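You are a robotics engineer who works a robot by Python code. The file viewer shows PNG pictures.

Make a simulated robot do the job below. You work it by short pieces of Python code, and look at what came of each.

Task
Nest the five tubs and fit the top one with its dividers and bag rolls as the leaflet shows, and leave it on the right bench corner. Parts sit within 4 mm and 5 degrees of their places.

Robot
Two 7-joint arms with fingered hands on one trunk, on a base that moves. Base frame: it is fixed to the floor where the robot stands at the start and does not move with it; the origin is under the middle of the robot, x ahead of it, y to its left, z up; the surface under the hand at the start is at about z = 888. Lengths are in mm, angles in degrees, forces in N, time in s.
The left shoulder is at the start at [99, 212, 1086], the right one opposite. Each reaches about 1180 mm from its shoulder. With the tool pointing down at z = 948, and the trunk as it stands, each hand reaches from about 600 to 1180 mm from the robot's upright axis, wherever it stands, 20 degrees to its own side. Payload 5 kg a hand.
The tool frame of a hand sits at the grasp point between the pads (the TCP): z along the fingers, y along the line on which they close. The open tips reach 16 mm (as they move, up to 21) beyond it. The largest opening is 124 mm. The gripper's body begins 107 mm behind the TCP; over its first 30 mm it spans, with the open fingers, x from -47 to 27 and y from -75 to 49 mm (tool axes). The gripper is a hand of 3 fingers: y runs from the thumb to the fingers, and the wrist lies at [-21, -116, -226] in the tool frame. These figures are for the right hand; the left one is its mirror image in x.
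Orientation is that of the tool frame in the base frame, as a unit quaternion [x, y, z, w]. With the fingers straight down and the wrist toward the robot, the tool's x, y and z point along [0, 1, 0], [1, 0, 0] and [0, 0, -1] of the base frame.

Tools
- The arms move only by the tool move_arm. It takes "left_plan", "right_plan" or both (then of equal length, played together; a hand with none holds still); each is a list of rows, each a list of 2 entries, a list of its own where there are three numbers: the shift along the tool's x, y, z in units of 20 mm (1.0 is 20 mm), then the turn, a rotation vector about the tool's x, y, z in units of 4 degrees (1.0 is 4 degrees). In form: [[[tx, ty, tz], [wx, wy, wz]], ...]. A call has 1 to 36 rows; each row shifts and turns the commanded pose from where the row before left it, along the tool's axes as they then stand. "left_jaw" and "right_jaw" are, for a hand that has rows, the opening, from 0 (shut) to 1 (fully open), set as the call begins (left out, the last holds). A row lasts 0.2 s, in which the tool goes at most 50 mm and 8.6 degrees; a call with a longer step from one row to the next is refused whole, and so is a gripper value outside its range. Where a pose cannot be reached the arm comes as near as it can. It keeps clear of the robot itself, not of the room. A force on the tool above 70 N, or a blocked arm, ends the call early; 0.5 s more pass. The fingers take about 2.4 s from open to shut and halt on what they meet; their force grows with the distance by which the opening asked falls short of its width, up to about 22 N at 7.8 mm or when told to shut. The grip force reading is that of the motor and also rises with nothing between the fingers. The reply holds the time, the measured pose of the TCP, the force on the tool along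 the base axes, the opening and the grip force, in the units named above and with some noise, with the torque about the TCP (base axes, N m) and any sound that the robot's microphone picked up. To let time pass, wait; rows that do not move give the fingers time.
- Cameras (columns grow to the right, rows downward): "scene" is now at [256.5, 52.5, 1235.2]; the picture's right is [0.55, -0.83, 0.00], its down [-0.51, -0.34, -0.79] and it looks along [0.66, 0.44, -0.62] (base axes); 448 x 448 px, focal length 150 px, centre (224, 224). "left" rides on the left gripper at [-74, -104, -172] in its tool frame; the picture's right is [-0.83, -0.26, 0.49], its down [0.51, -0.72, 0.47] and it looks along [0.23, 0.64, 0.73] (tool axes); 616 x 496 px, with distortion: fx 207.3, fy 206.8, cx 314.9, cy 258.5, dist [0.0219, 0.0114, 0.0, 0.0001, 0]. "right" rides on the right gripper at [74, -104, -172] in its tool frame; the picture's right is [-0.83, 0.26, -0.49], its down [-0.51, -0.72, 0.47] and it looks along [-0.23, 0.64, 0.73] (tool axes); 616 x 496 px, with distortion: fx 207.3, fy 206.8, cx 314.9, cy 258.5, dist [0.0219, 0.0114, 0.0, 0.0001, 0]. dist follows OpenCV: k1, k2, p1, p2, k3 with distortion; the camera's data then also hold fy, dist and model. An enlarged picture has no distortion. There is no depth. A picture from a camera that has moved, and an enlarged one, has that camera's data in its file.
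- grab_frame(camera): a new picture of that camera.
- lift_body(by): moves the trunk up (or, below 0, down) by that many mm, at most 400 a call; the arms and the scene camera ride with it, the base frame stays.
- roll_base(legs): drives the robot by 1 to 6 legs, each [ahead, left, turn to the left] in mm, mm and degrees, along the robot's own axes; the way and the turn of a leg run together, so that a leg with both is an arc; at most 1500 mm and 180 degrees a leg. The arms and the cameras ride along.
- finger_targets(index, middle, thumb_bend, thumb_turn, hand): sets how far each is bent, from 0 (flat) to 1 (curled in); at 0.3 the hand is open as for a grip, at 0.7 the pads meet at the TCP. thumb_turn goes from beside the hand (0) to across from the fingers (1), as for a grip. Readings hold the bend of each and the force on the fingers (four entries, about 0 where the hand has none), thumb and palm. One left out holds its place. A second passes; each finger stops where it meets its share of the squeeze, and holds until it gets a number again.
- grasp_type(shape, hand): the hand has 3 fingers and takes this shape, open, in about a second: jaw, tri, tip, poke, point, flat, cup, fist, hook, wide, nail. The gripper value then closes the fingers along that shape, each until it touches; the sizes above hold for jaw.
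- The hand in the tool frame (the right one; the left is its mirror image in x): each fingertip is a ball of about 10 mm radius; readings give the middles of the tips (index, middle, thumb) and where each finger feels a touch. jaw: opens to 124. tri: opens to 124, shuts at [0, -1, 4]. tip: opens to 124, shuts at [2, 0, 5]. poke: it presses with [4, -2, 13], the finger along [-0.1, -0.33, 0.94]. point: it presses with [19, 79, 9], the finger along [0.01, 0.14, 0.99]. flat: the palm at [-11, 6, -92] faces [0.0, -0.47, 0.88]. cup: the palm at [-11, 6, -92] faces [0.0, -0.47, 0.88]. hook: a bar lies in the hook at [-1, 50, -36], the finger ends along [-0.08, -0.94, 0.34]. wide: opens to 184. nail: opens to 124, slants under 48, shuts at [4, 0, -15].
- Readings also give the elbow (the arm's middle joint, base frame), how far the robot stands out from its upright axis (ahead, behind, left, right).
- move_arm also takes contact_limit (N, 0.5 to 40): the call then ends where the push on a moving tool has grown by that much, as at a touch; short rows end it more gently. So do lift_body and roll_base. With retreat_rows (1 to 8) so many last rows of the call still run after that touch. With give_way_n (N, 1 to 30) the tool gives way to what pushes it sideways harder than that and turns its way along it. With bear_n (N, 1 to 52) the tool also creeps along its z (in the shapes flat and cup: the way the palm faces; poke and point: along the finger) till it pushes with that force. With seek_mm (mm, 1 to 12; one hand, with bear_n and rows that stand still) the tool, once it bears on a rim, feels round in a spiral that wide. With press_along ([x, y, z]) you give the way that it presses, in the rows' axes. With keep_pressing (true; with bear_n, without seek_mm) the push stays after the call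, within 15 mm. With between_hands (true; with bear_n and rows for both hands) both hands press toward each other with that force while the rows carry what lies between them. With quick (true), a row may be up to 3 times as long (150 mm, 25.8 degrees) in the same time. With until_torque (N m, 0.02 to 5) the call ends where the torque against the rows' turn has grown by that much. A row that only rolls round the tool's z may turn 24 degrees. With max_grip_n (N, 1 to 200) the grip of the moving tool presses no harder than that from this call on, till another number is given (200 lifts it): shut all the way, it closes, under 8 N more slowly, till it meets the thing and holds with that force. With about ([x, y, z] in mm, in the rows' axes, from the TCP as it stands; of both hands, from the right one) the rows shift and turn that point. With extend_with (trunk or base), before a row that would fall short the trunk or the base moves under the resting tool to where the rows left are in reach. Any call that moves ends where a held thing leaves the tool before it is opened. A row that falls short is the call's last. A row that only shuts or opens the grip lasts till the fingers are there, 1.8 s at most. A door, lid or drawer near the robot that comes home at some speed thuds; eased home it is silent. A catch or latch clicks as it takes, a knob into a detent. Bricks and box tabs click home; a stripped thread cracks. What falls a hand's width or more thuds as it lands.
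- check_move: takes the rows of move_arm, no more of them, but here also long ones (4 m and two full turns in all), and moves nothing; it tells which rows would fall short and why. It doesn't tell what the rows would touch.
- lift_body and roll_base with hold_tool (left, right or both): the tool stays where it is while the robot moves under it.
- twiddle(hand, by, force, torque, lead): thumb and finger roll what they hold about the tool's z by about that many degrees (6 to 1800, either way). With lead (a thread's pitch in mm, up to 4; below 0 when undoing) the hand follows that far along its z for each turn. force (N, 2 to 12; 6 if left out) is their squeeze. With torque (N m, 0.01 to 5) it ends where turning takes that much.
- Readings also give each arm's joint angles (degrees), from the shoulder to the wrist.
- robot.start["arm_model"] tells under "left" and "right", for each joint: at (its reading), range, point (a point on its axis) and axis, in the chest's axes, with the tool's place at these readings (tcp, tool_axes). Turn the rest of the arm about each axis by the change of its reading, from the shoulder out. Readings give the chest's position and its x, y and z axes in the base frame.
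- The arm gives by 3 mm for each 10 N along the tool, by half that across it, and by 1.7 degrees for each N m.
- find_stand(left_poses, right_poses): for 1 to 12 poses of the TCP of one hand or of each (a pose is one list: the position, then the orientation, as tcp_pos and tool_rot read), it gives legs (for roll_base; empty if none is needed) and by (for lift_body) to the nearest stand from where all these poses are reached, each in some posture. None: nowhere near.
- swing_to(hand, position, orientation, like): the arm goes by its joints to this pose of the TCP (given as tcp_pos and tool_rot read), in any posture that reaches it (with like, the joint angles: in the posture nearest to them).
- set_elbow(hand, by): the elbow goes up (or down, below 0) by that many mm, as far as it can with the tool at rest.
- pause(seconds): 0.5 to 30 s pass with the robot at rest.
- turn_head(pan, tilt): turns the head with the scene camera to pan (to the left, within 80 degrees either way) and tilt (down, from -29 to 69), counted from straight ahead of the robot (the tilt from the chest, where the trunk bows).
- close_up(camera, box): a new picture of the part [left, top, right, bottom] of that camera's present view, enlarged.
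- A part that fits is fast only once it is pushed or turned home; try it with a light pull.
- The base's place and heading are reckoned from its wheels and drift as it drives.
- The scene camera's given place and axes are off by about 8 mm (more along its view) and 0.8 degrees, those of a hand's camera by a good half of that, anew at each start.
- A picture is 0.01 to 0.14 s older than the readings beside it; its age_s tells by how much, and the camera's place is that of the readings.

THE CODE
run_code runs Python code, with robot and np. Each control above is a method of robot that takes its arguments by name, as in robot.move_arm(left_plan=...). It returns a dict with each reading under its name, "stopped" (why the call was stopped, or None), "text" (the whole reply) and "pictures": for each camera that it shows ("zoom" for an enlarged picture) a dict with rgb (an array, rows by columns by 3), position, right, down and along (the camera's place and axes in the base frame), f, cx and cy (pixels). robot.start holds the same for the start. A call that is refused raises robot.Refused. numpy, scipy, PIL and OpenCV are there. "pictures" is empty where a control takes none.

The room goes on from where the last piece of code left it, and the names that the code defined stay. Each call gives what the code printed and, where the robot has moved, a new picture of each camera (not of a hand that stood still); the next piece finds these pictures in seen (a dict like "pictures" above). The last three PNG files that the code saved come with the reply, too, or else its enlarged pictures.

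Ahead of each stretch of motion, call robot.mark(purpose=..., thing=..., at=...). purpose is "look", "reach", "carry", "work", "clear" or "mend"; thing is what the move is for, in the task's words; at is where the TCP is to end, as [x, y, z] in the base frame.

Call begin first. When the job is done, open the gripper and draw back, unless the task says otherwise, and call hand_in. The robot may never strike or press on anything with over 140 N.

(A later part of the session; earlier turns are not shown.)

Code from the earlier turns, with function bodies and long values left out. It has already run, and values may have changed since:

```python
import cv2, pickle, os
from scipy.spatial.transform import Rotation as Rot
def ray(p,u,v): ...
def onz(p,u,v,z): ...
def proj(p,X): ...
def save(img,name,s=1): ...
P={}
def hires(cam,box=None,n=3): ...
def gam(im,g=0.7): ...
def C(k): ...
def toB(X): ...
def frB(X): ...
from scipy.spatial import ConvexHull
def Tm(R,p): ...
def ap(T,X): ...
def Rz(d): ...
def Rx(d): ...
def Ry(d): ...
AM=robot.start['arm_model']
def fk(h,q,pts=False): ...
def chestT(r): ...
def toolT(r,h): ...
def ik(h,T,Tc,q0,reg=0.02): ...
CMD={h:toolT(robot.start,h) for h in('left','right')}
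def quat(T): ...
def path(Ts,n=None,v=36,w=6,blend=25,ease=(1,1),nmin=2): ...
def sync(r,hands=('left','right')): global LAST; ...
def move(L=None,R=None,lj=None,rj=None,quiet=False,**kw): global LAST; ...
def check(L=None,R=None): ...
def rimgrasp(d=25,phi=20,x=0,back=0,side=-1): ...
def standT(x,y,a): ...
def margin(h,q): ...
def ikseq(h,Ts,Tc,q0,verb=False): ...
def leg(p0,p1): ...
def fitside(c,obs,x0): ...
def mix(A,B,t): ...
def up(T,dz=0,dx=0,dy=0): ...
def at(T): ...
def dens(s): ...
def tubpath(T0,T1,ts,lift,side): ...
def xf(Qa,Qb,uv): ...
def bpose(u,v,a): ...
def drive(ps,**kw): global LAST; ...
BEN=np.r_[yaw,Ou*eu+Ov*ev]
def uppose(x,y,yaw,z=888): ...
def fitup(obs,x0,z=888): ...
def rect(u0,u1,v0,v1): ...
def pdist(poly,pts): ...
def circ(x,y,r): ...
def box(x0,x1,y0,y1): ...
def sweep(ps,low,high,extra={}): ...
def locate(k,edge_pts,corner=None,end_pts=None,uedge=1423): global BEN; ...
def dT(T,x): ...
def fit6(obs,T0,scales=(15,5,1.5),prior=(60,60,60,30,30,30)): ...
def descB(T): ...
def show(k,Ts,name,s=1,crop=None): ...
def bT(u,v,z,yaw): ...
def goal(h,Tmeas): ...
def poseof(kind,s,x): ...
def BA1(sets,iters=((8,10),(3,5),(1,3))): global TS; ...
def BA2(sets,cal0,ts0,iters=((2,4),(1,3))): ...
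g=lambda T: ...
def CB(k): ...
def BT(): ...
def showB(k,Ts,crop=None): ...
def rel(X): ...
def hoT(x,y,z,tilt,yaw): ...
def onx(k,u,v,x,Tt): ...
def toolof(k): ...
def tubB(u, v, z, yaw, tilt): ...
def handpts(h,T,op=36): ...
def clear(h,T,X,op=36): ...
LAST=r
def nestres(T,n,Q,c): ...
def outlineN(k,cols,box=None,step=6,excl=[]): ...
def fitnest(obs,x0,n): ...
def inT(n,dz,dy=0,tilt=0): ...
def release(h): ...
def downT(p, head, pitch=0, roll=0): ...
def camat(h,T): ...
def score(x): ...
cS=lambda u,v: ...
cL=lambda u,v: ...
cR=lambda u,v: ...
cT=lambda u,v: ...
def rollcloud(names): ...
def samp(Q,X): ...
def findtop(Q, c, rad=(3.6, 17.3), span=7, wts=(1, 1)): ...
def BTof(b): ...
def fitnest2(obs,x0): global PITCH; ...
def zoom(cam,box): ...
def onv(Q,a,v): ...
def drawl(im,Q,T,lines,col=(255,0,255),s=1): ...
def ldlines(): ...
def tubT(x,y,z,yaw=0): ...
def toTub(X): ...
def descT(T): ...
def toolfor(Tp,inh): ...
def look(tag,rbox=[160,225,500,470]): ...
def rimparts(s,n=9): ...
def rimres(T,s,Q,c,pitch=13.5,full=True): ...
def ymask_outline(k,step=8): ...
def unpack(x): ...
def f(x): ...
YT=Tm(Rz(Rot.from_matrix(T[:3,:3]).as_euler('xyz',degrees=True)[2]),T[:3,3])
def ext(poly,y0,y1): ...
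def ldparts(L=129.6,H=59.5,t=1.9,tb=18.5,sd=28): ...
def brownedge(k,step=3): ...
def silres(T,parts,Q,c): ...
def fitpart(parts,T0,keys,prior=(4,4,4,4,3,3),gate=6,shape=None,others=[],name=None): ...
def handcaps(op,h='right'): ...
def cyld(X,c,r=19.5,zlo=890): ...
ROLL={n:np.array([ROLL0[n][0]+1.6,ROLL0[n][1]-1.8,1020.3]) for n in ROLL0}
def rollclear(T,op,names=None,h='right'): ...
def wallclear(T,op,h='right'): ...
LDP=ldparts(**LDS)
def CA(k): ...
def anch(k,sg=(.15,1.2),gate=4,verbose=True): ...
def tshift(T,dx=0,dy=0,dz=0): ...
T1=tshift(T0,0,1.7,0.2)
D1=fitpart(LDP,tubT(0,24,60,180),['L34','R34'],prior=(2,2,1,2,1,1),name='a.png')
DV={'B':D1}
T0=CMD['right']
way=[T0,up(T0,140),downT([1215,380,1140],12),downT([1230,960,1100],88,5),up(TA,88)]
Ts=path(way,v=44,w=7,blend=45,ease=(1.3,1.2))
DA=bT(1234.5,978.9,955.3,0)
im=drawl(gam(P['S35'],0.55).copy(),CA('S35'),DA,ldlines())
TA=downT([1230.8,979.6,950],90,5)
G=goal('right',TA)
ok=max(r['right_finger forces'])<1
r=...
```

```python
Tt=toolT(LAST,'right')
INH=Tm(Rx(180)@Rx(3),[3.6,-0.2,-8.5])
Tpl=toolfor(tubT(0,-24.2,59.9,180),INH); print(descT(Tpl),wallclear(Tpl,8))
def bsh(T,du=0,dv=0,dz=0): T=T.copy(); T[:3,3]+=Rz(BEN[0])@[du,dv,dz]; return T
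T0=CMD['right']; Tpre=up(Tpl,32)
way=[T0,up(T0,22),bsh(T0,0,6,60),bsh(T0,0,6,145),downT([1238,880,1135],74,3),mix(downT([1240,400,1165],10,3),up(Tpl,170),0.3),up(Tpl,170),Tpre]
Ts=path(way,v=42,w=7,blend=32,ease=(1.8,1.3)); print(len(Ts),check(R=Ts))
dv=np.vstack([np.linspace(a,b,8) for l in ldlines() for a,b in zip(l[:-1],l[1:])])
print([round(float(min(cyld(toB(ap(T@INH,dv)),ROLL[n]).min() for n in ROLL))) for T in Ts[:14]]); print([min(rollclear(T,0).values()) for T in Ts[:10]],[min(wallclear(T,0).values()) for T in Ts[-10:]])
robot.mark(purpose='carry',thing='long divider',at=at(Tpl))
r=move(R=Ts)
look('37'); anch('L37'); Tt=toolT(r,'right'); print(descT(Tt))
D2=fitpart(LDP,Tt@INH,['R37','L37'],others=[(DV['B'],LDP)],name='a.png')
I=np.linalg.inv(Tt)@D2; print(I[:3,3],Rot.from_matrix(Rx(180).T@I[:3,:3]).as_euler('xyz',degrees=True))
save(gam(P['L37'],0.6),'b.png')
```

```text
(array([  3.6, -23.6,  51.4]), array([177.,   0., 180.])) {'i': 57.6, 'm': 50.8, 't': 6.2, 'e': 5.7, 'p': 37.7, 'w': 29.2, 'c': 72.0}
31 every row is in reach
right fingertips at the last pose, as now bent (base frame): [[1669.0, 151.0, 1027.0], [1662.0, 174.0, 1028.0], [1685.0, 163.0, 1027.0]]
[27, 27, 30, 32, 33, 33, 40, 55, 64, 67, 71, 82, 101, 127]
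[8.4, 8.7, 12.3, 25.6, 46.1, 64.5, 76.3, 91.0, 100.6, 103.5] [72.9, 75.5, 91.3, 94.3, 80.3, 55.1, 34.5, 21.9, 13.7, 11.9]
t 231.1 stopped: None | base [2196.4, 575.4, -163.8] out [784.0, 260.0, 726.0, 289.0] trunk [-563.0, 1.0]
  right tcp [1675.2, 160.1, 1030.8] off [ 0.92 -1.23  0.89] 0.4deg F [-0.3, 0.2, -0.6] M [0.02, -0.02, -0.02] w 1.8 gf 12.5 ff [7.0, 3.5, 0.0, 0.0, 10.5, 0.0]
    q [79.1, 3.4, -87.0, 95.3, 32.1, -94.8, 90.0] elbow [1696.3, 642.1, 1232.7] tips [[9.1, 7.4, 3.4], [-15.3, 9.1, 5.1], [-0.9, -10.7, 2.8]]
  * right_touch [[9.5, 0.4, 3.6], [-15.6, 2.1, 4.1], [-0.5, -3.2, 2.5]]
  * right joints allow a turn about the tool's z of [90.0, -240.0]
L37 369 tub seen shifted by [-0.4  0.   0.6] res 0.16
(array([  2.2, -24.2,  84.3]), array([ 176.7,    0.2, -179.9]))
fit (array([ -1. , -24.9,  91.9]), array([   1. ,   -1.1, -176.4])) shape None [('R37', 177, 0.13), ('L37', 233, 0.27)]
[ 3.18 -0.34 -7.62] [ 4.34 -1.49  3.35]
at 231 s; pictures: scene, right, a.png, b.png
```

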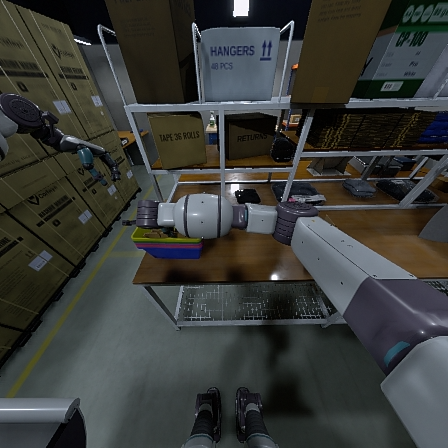

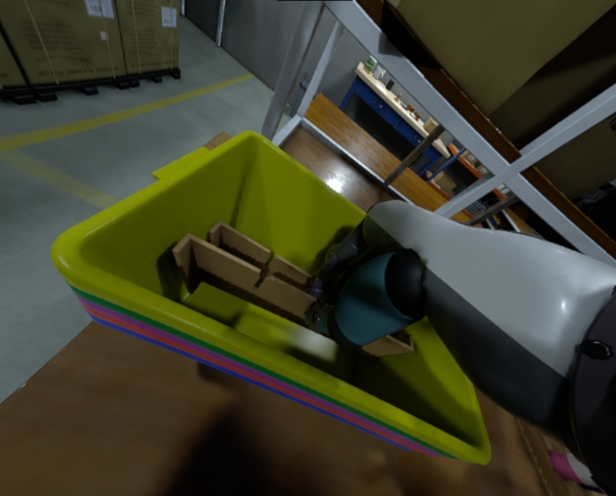

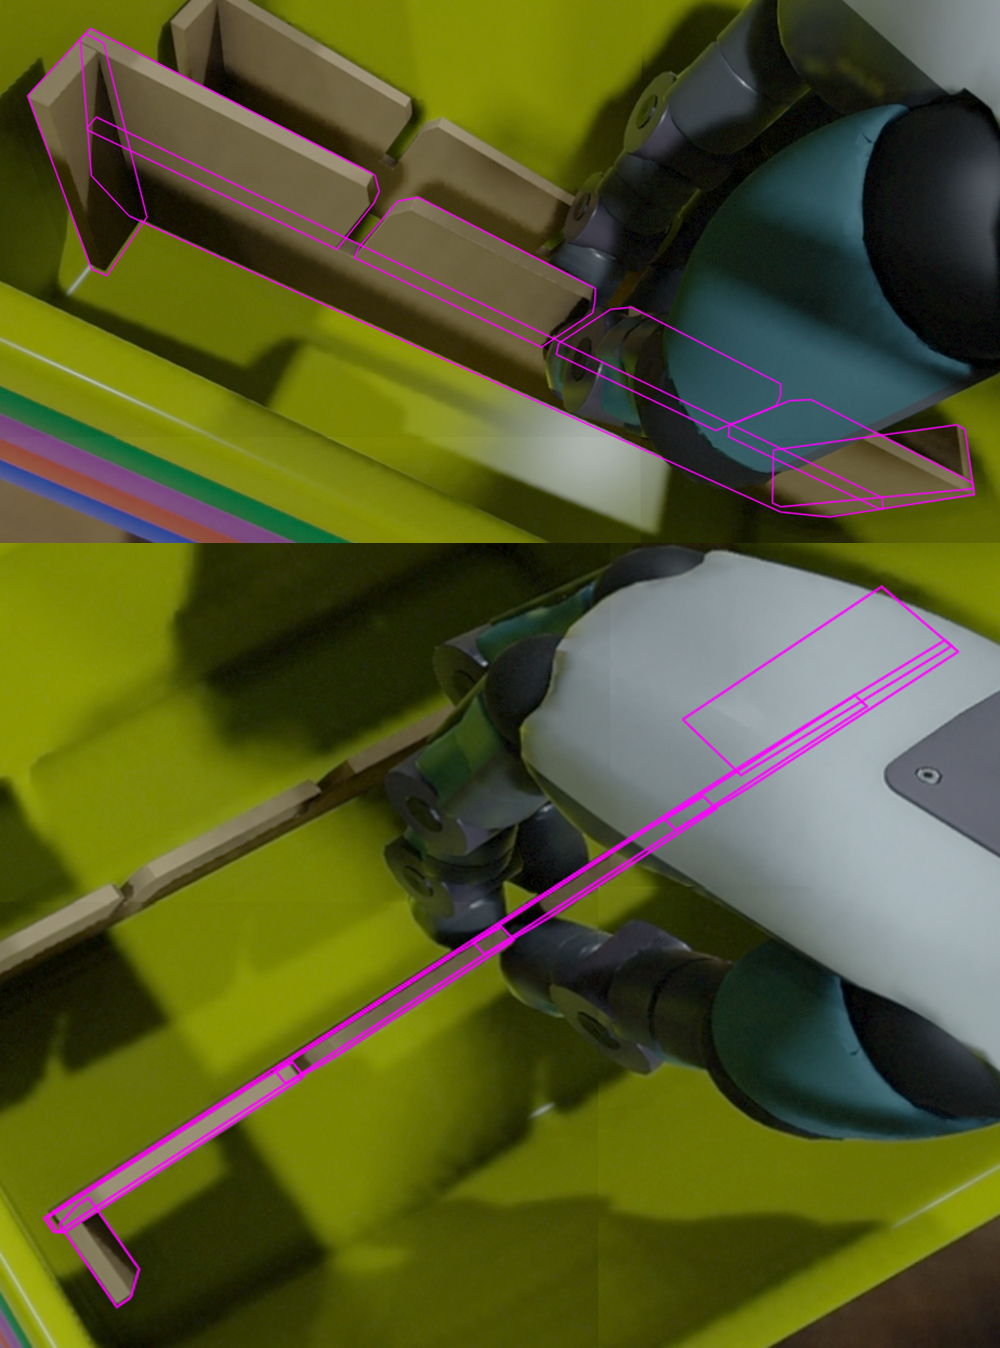

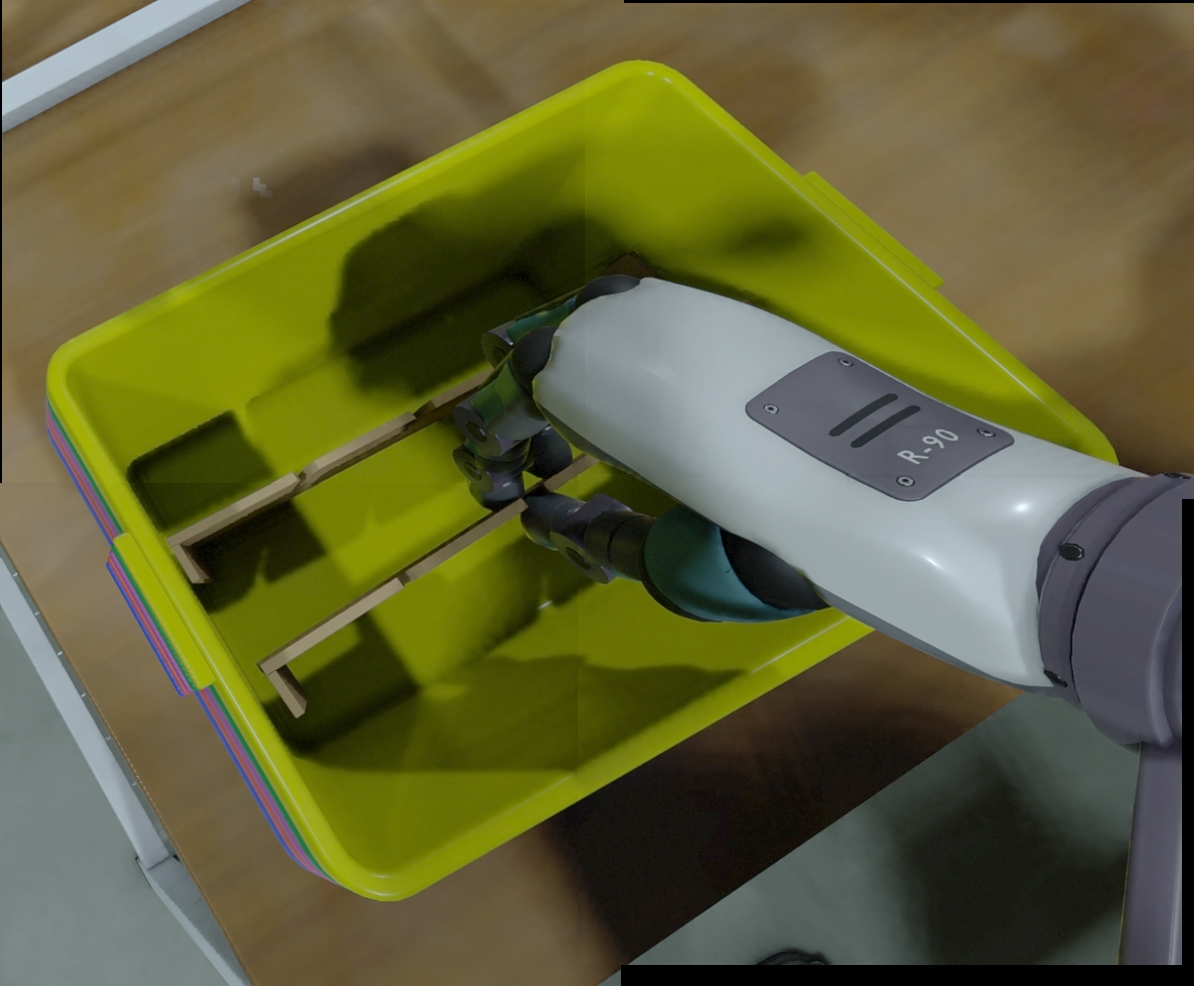

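```python
INH=I.copy(); Tpl=toolfor(tubT(0,-24.2,59.9,180),INH); print(wallclear(Tpl,8))
G=goal('right',Tpl); T0=CMD['right']
Ts=path([T0,up(G,14),up(G,-3)],v=7,w=2,blend=8,ease=(0.5,1.2)); print(len(Ts))
r=move(R=Ts,contact_limit=3)
look('38'); anch('L38'); Tt=toolT(r,'right'); print(descT(Tt))
D2=fitpart(LDP,Tt@INH,['R38','L38'],prior=(2,2,1,2,1,1),others=[(DV['B'],LDP)],name='a.png')
D1=fitpart(LDP,DV['B'],['R38','L38'],prior=(2,2,1,1,1,1),others=[(D2,LDP)])
```

```text
{'i': 58.5, 'm': 53.1, 't': 5.1, 'e': 4.6, 'p': 36.3, 'w': 28.3, 'c': 68.5}
8
t 233.5 stopped: stopped in row 8 (right hand): the force on the tool changed by as much as was asked; the commanded pose now lies on the row's line, as far along as the tool got | base [2196.4, 575.4, -163.8] out [784.0, 260.0, 726.0, 285.0] trunk [-563.0, 1.0]
  right tcp [1674.0, 161.7, 997.7] off [ 0.61 -0.71  2.67] 0.5deg F [-0.1, -0.8, 0.2] M [0.03, 0.03, 0.01] w 1.8 gf 12.2 ff [7.0, 3.8, 0.1, 0.0, 11.0, 0.0]
    q [77.3, 2.2, -89.2, 93.2, 29.2, -95.9, 93.5] elbow [1701.2, 637.6, 1218.3] tips [[9.1, 7.4, 3.4], [-14.5, 8.7, 5.3], [-0.9, -10.7, 2.8]]
  * right_touch [[8.8, -0.1, 3.3], [-16.9, 2.8, 4.6], [-0.2, -3.6, 3.7]]
  * right joints allow a turn about the tool's z of [90.0, -240.0]
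  * stopped in row 8 (right hand) the force on the tool changed by as much as was asked; the commanded pose now lies on the row's line, as far along as the tool got
L38 375 tub seen shifted by [-0.3  0.1  0.5] res 0.18
(array([  4. , -23.4,  51.2]), array([175.5,   1.1, 176.3]))
fit (array([ -0.5, -24.3,  59.7]), array([ -0.1,  -0.5, 180. ])) shape None [('R38', 183, 0.15), ('L38', 207, 0.22)]
fit (array([-0.5, 23.8, 59.8]), array([ -0.4,  -0.1, 179.9])) shape None [('R38', 239, 0.2), ('L38', 252, 0.27)]
at 234 s; pictures: scene, right, a.png
```

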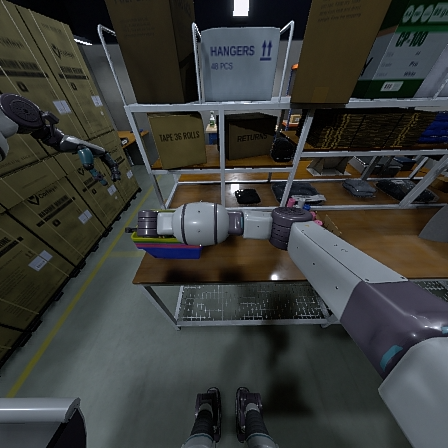

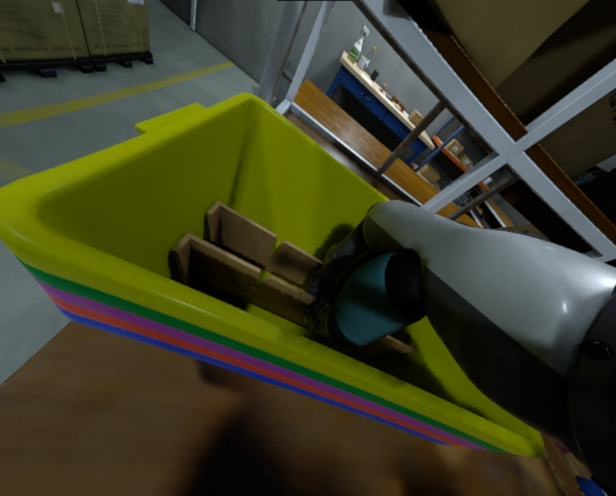

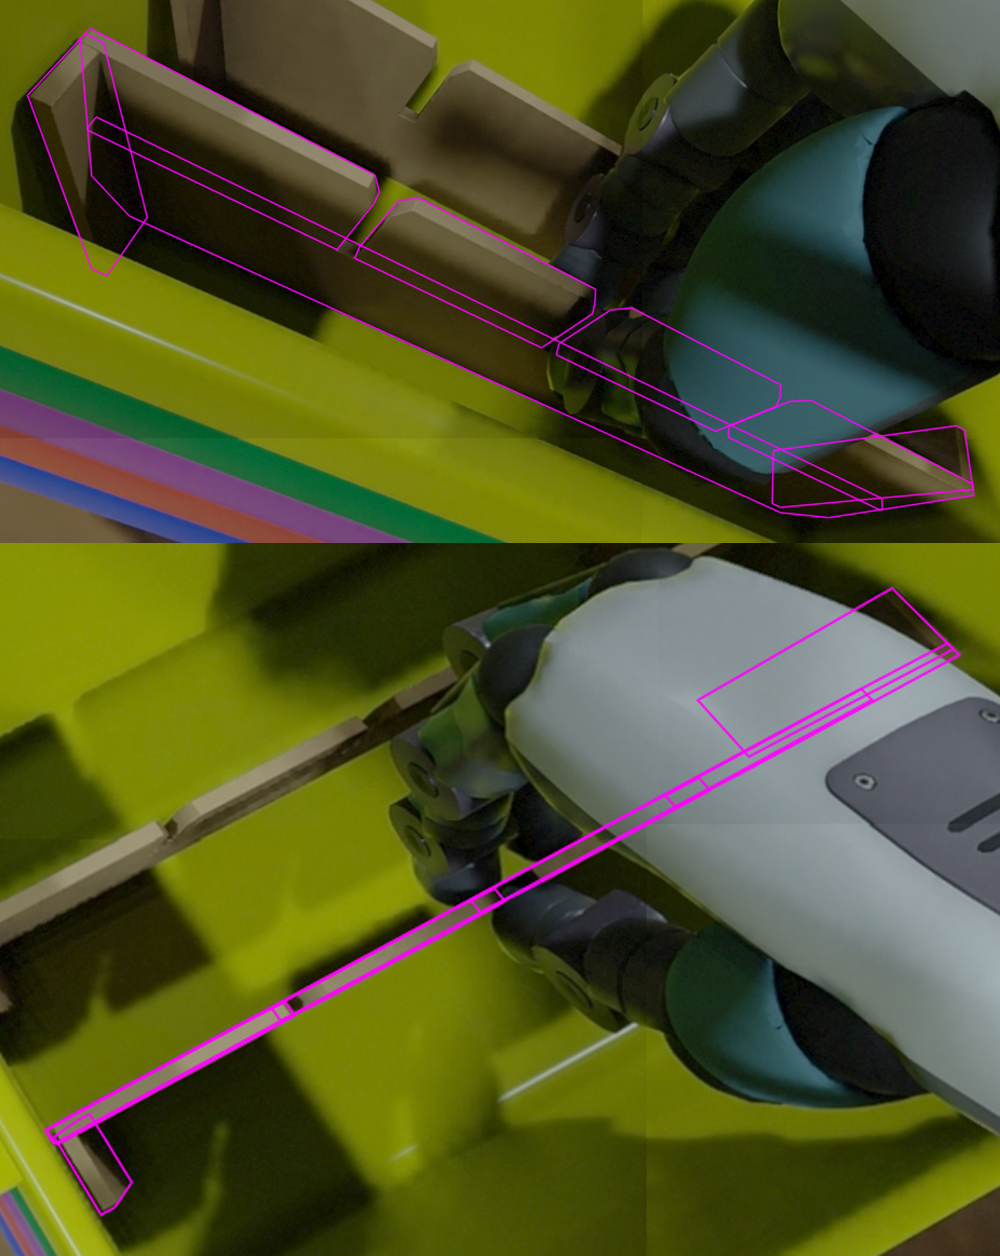

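```python
DV['A']=D2
T0=CMD['right']
TS3=downT([1126,1056.8,953.3],90,3.5)
robot.mark(purpose='clear',thing='long divider',at=at(up(T0,140)))
r=move(R=[T0],rj=8.5/184)
way=[T0,up(T0,140),downT([1230,380,1140],12),downT([1160,950,1095],84,3),up(TS3,110),up(TS3,45)]
Ts=path(way,v=44,w=7,blend=45,ease=(1.4,1.2)); print(len(Ts),check(R=Ts))
print([min(wallclear(T,10).values()) for T in Ts[:12]],[min(rollclear(T,10).values()) for T in Ts[-12:]])
print([np.round(descT(T)[0],1) for T in Ts[:4]])
robot.mark(purpose='reach',thing='short divider',at=at(TS3))
r=move(R=Ts)
P['R39']=hires('right',None,3); P['S39']=hires('scene',[260,90,400,270],3); P['L39']=hires('left',[345,220,605,425],2); anch('L39')
print(descB(toolT(r,'right')))
for n in 'AB': DV[n]=fitpart(LDP,DV[n],['L39'],prior=(1,2,.3,.3,.3,1),others=[(DV[m],LDP) for m in 'AB' if m!=n])
save(gam(P['R39'],0.55),'a.png'); save(gam(P['S39'],0.55),'b.png')
```

```text
t 235.0 stopped: None | base [2196.4, 575.4, -163.8] out [784.0, 260.0, 726.0, 285.0] trunk [-563.0, 1.0]
  right tcp [1674.0, 161.6, 997.7] off [ 0.  -0.1  0. ] 0.0deg F [0.2, 0.0, 0.0] M [0.01, 0.01, 0.01] w 9.3 gf 0.1 ff [0.0, 0.1, 0.0, 0.1, 0.1, 0.1]
    q [77.3, 2.2, -89.2, 93.2, 29.2, -95.9, 93.5] elbow [1701.2, 637.6, 1218.3] tips [[8.8, 12.7, 4.4], [-15.2, 14.4, 5.8], [-0.9, -14.8, 2.8]]
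  * left_mean force [-0.1, 0.28, 0.06]
  * right_mean force [-0.32, -0.03, 0.35]
  * right joints allow a turn about the tool's z of [90.0, -240.0]
29 right hand would fall short: row 26, 27, 28 (row 26: the arm is stretched; short by 23.0 mm and 1.0 degrees; the last pose is in reach with the trunk moved by -50.0 mm; with extend_with the robot looks for a place from which the rows are in reach)
right fingertips at the last pose, as now bent (base frame): [[1318.0, 950.0, 994.0], [1295.0, 943.0, 994.0], [1301.0, 975.0, 994.0]]
[5.3, 8.4, 20.3, 41.0, 61.2, 71.9, 57.2, 46.7, 47.7, 65.8, 96.2, 131.6] [109.7, 82.0, 70.0, 67.0, 63.2, 58.3, 62.6, 73.5, 79.7, 73.7, 66.5, 64.9]
[array([  4. , -23.4,  57.6]), array([  4. , -23.4,  76.7]), array([  4. , -23.4, 108.6]), array([  4.2, -23.3, 151.2])]
t 241.0 stopped: None | base [2196.5, 575.5, -163.8] out [819.0, 260.0, 725.0, 799.0] trunk [-563.0, 1.0]
  right tcp [1319.7, 945.9, 1062.6] off [ 13.75 -15.31  64.3 ] 1.2deg F [-0.5, -0.3, -0.3] M [0.01, 0.01, -0.01] w 9.4 gf 0.1 ff [0.1, 0.0, 0.0, 0.0, 0.0, 0.0]
    q [87.6, 37.8, -66.2, 8.3, 106.9, -105.1, -115.9] elbow [1680.9, 926.0, 1332.0] tips [[8.8, 12.7, 4.4], [-15.2, 14.4, 5.8], [-0.9, -14.8, 2.8]]
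  * right hand out of reach, approached as far as the arm can row 26 (row 26: the arm is stretched; short by 19.0 mm and 1.0 degrees)
  * right joints allow a turn about the tool's z of [0.0, 0.0]
L39 410 tub seen shifted by [-2.5 -0.2  0.2] res 0.15
(array([1134.85, 1038.22, 1062.6 ]), array([176.37,  -0.32,  -1.13]))
fit (array([ -0.1, -24.2,  59.6]), array([ -0.3,  -0.4, 180. ])) shape None [('L39', 404, 0.22)]
fit (array([-0.1, 24.1, 59.5]), array([ -0.1,  -0.5, 179.9])) shape None [('L39', 377, 0.25)]
at 241 s; pictures: scene, right, a.png, b.png
```

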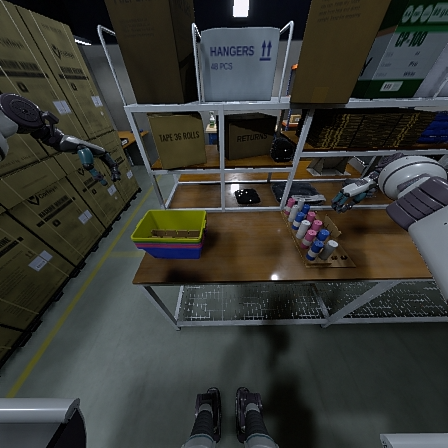

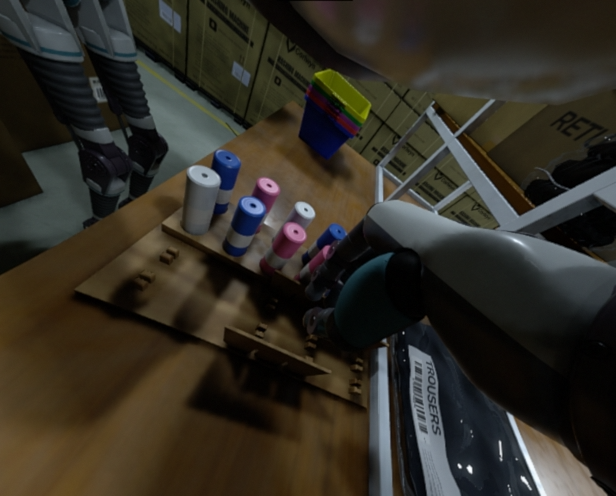

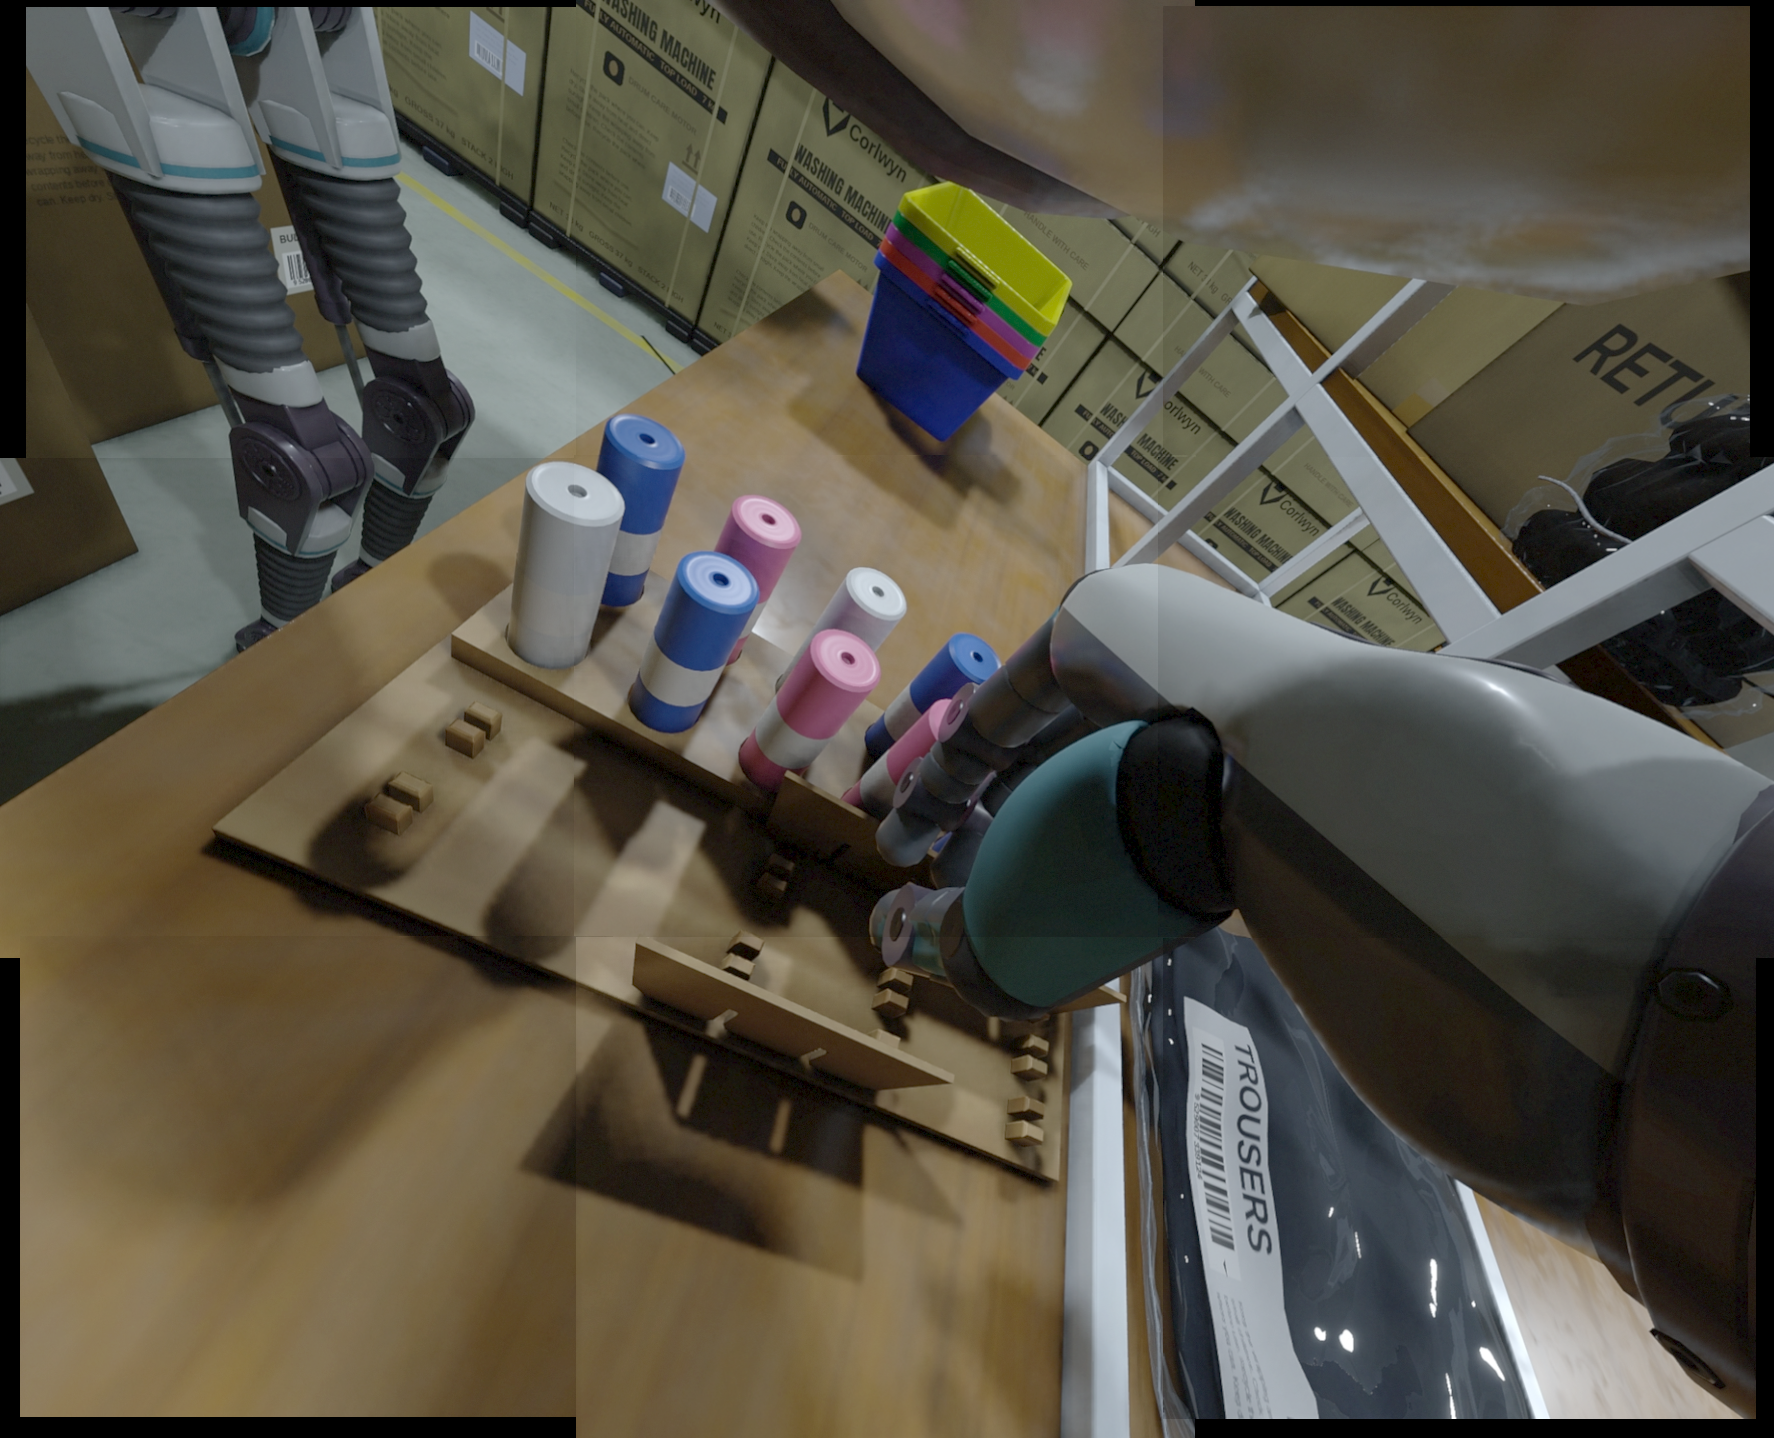

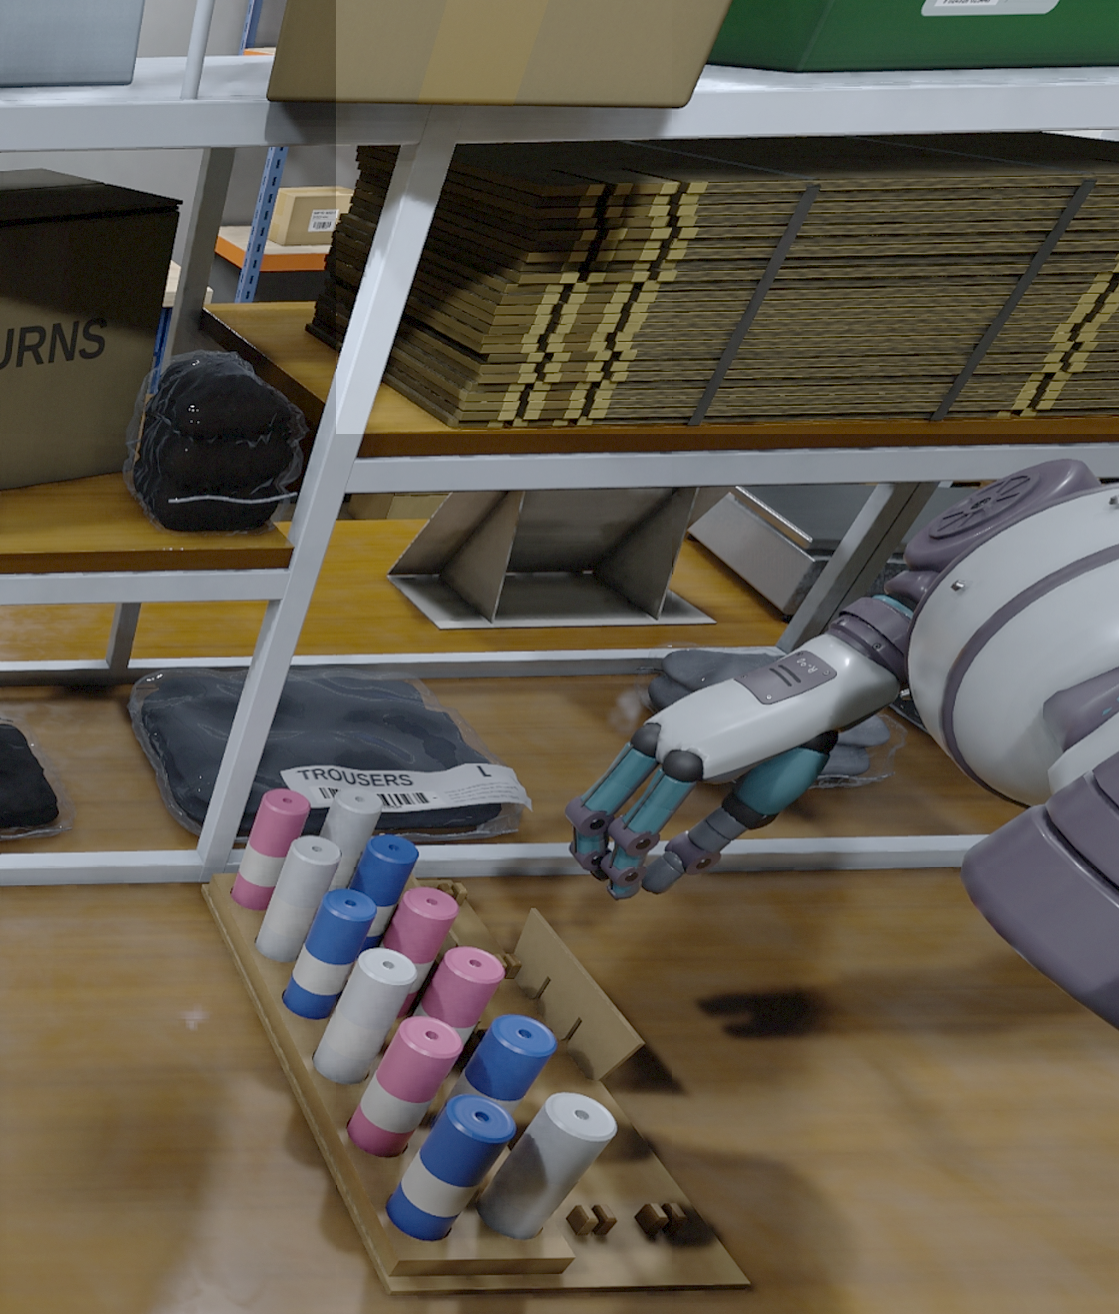

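```python
print(LAST['text'][:900])
print(AM['right']['range'])
Tc=chestT(LAST); F,pts=fk('right',LAST['right_joint angles'],True); print(np.round(toB(ap(Tc,pts))))
print(descB(toolT(LAST,'left')),descB(CMD['left']))
QR,QS=CA('R39'),C('S39')
for n,a in {'S3 near f':(636,944),'S3 near b':(638,936),'S3 far f':(953,1082),'S3 far b':(953,1075),'S1 near':(785,779),'S2 far':(1126,1001)}.items(): print(n,np.round(toB(onz(QR,*a,955.3)),1))
def onu(Q,a,u):
    o,d=ray(Q,*a); o=toB(o); d=d@Rz(BEN[0]); return o+d*(u-o[0])/d[0]
print('bottom rail front',np.round(toB(onz(QS,700,872,889.5))),np.round(toB(onz(QS,100,881,889.5))))
for n,a in {'post L bot':(196,880),'post R bot':(225,870),'post R mid':(345,495),'high rail bottom':(600,487),'high rail top':(600,452),'board top':(600,427),'low rail bottom':(150,601),'low board top':(150,555)}.items(): print(n,np.round(onu(QS,a,925)))
```

```text
clock: 241.0
left_tcp_pos: [1658.4, -71.8, 1271.2]
left_tool_rot: [0.74, -0.647, -0.063, -0.169]
left_wrist_force: [0.0, -0.5, 0.6]
left_moment: [-0.02, -0.03, -0.04]
left_grip_width: 41.5
left_grip_force: 0.1
left_shape: jaw
left_bend: [0.57, 0.57, 0.57, 1.0]
left_finger forces: [0.0, 0.0, 0.0, 0.1, 0.0, 0.0]
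left_fingertips: [[-8.0, 30.3, 5.4], [14.4, 30.2, 4.6], [-1.6, -30.4, 4.2]]
left_joint angles: [111.7, 68.9, -95.9, 82.4, 108.1, -69.5, 9.6]
left_elbow: [2184.0, -102.9, 1424.1]
right_tcp_pos: [1319.7, 945.9, 1062.6]
right_tool_rot: [0.991, 0.133, 0.007, 0.031]
right_wrist_force: [-0.5, -0.3, -0.3]
right_moment: [0.01, 0.01, -0.01]
right_grip_width: 9.4
right_grip_force: 0.1
right_shape: wide
right_bend: [0.68, 0.67, 0.67, 1.0]
right_finger forces: [0.1, 0.0, 0.0, 0.0, 0.0, 0.0]
right_fingertips: [[8.8, 12.7, 4.4], [-15.2, 14.4, 5.8], [-0.9, -14.8, 2.8]]
right_joint angles: [87.6, 
[[-66.0, 170.0], [-23.0, 147.0], [-147.0, 147.0], [2.0, 144.0], [-164.0, 164.0], [-115.0, 115.0], [-172.0, 172.0]]
[[1870.  564. 1377.]
 [1870.  647. 1377.]
 [1758.  736. 1359.]
 [1476.  916. 1327.]
 [1373. 1017. 1304.]
 [1115. 1169. 1279.]
 [1115. 1133. 1237.]]
(array([1171.91,  -33.72, 1271.2 ]), array([-169.76,   18.2 ,  -97.11])) (array([1170.52,  -36.14, 1268.95]), array([-169.51,   18.3 ,  -97.04]))
S3 near f [1202.5 1057.9  955.3]
S3 near b [1203.3 1054.7  955.3]
S3 far f [1043.6 1056.9  955.3]
S3 far b [1044.2 1054.   955.3]
S1 near [1175.9  949.9  955.3]
S2 far [930.9 973.1 955.3]
bottom rail front [ 914. 1316.  890.] [911. 730. 890.]
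post L bot [925. 818. 899.]
post R bot [925. 843. 911.]
post R mid [ 925.  843. 1258.]
high rail bottom [ 925. 1031. 1261.]
high rail top [ 925. 1019. 1285.]
board top [ 925. 1011. 1302.]
low rail bottom [ 925.  715. 1180.]
low board top [ 925.  707. 1216.]
at 241 s; pictures: none, as the robot has not moved
```

```python
sync(LAST,('right',))
def Try(T,ang): return T@Tm(Ry(ang),[0,0,0])
q0=LAST['right_joint angles']
qmid=[67,63,-57,64,118,-90,-92]
for rl in(0,-10,-15,-20,-25):
    T=Try(downT([1126,1056.8,953.3],90,3.5),rl)
    q,e,pts=ik('right',T,Tc,qmid); print(rl,np.round(toB(ap(T,[-21,-116,-226]))),np.round(q),round(e,1),check(R=path([CMD['right'],T],n=12))[:110].replace('\n',' | '))
for nm,p in(('S3',[1118,1056.8,953.3]),('S2',[1005,974,953.3]),('S1',[1146,951,953.3]),('S1',[1076,951,953.3])):
  for rl in(0,8):
    T=Try(downT(p,-90,3.5),rl)
    q,e,pts=ik('right',T,Tc,[70,20,-80,70,40,-90,100]); print(nm,rl,np.round(toB(ap(T,[-21,-116,-226]))),'cam',np.round(toB(ap(T,[77,-112,-181]))),np.round(q),round(e,1))
```

```text
0 [1105. 1186. 1172.] [  80.   38.  -64.    9.  107.  -95. -122.] 20.0 right hand would fall short: row 2, 3, 4, 5, 6, 7, 8, 9, 10, 12 (row 2: the arm is stretched; short by 9.0 mm 
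-10 [1145. 1186. 1172.] [  79.   39.  -63.    9.  111.  -94. -128.] 2.4 right hand would fall short: row 6 (row 6: the arm is stretched; short by 14.0 mm and 1.0 degrees; the last po
-15 [1164. 1186. 1170.] [  72.   47.  -58.   26.  113.  -88. -123.] 0.0 every row is in reach | right fingertips at the last pose, as now bent (base frame): [[1314.0, 950.0, 945.0], [1
-20 [1184. 1186. 1165.] [  68.   51.  -55.   36.  116.  -82. -123.] 0.0 every row is in reach | right fingertips at the last pose, as now bent (base frame): [[1314.0, 950.0, 944.0], [1
-25 [1202. 1186. 1160.] [  64.   54.  -52.   42.  118.  -78. -124.] 0.0 every row is in reach | right fingertips at the last pose, as now bent (base frame): [[1313.0, 950.0, 943.0], [1
S3 0 [1139.  927. 1172.] cam [1041.  934. 1127.] [ 73.  51. -75.  66.  39. -92. 107.] 0.0
S3 8 [1170.  928. 1167.] cam [1067.  933. 1136.] [ 70.  55. -73.  73.  36. -87. 114.] 0.0
S2 0 [1026.  844. 1172.] cam [ 928.  851. 1127.] [ 79.  31. -77.  39.  38. -87. 102.] 0.0
S2 8 [1057.  845. 1167.] cam [ 954.  851. 1136.] [ 76.  37. -76.  51.  35. -85. 110.] 0.0
S1 0 [1167.  821. 1172.] cam [1069.  828. 1127.] [  71.   50.  -74.   80.   39. -102.  117.] 0.0
S1 8 [1198.  822. 1167.] cam [1095.  828. 1136.] [ 68.  53. -73.  85.  35. -97. 123.] 0.0
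S1 0 [1097.  821. 1172.] cam [ 999.  828. 1127.] [ 74.  42. -75.  64.  38. -97. 111.] 0.0
S1 8 [1128.  822. 1167.] cam [1025.  828. 1136.] [ 72.  46. -74.  71.  34. -93. 118.] 0.0
at 241 s; pictures: scene
```

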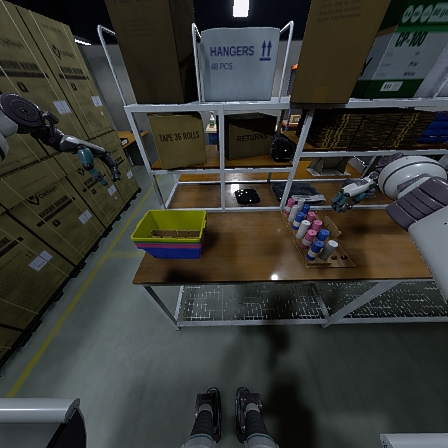

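```python
def go(R=None,L=None,**kw):
    t=check(L=L,R=R)
    if not t.startswith('every row'): print('NOT MOVED:',t); return None
    return move(L=L,R=R,**kw)
TS3=Try(downT([1127,1056.2,951.8],90,3.5),-17)
Ts=path([CMD['right'],up(TS3,55),TS3],v=20,w=4,blend=22,ease=(1,1.4)); print(len(Ts))
r=go(R=Ts,rj=16/184)
SD=dict(L=79.5,H=59.9,t=1.7)
def sdparts(L=79.5,H=59.9,t=1.7,sd=30):
    e=lambda z:L+z*0.178
    ps=[ext([(-L,0),(L,0),(e(-sd),-sd),(-e(-sd),-sd)],-t,t),ext([(-21.8,-sd+1),(21.8,-sd+1),(21.8,-H+5),(18.7,-H),(-18.7,-H),(-21.8,-H+5)],-t,t)]
    for s_ in(1,-1): ps.append(ext([(s_*a,b) for a,b in[(26.6,-sd+1),(e(-sd+1),-sd+1),(e(-H+5),-H+5),(e(-H)-4,-H),(29.7,-H),(26.6,-H+5)]],-t,t))
    return ps
def drawp(im,Q,T,ps,col=(255,0,255)):
    for p in ps:
        uv=proj(Q,ap(T,p)); cv2.polylines(im,[np.round(uv[ConvexHull(uv).vertices]*16).astype(np.int32)],True,col,1,cv2.LINE_AA,4)
    return im
if r:
    print(descB(toolT(r,'right')))
    P['R40']=hires('right',[200,220,460,420],2); save(drawp(gam(P['R40'],0.55).copy(),CA('R40'),bT(1122.8,1056.2,955.3,0.2),sdparts()),'a.png')
    P['S40']=hires('scene',[305,195,365,255],2); save(drawp(gam(P['S40'],0.55).copy(),C('S40'),bT(1122.8,1056.2,955.3,0.2),sdparts()),'b.png')
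```

```text
11
t 243.5 stopped: None | base [2196.4, 575.4, -163.8] out [784.0, 260.0, 726.0, 816.0] trunk [-563.0, 1.0]
  right tcp [1304.5, 959.8, 948.9] off [-2.58 -1.12 -2.9 ] 0.5deg F [0.4, 0.1, 0.3] M [0.0, 0.02, 0.0] w 16.9 gf 0.2 ff [0.1, 0.0, 0.0, 0.0, 0.0, 0.1]
    q [70.9, 48.5, -58.2, 29.6, 114.9, -85.2, -123.5] elbow [1739.5, 1016.8, 1245.7] tips [[9.0, 17.4, 4.1], [-15.3, 17.7, 3.7], [-0.4, -18.1, 3.5]]
  * right joints allow a turn about the tool's z of [70.0, -10.0]
(array([1124.21, 1055.85,  948.9 ]), array([176.85,  16.92,  -0.73]))
at 244 s; pictures: scene, right, a.png, b.png
```

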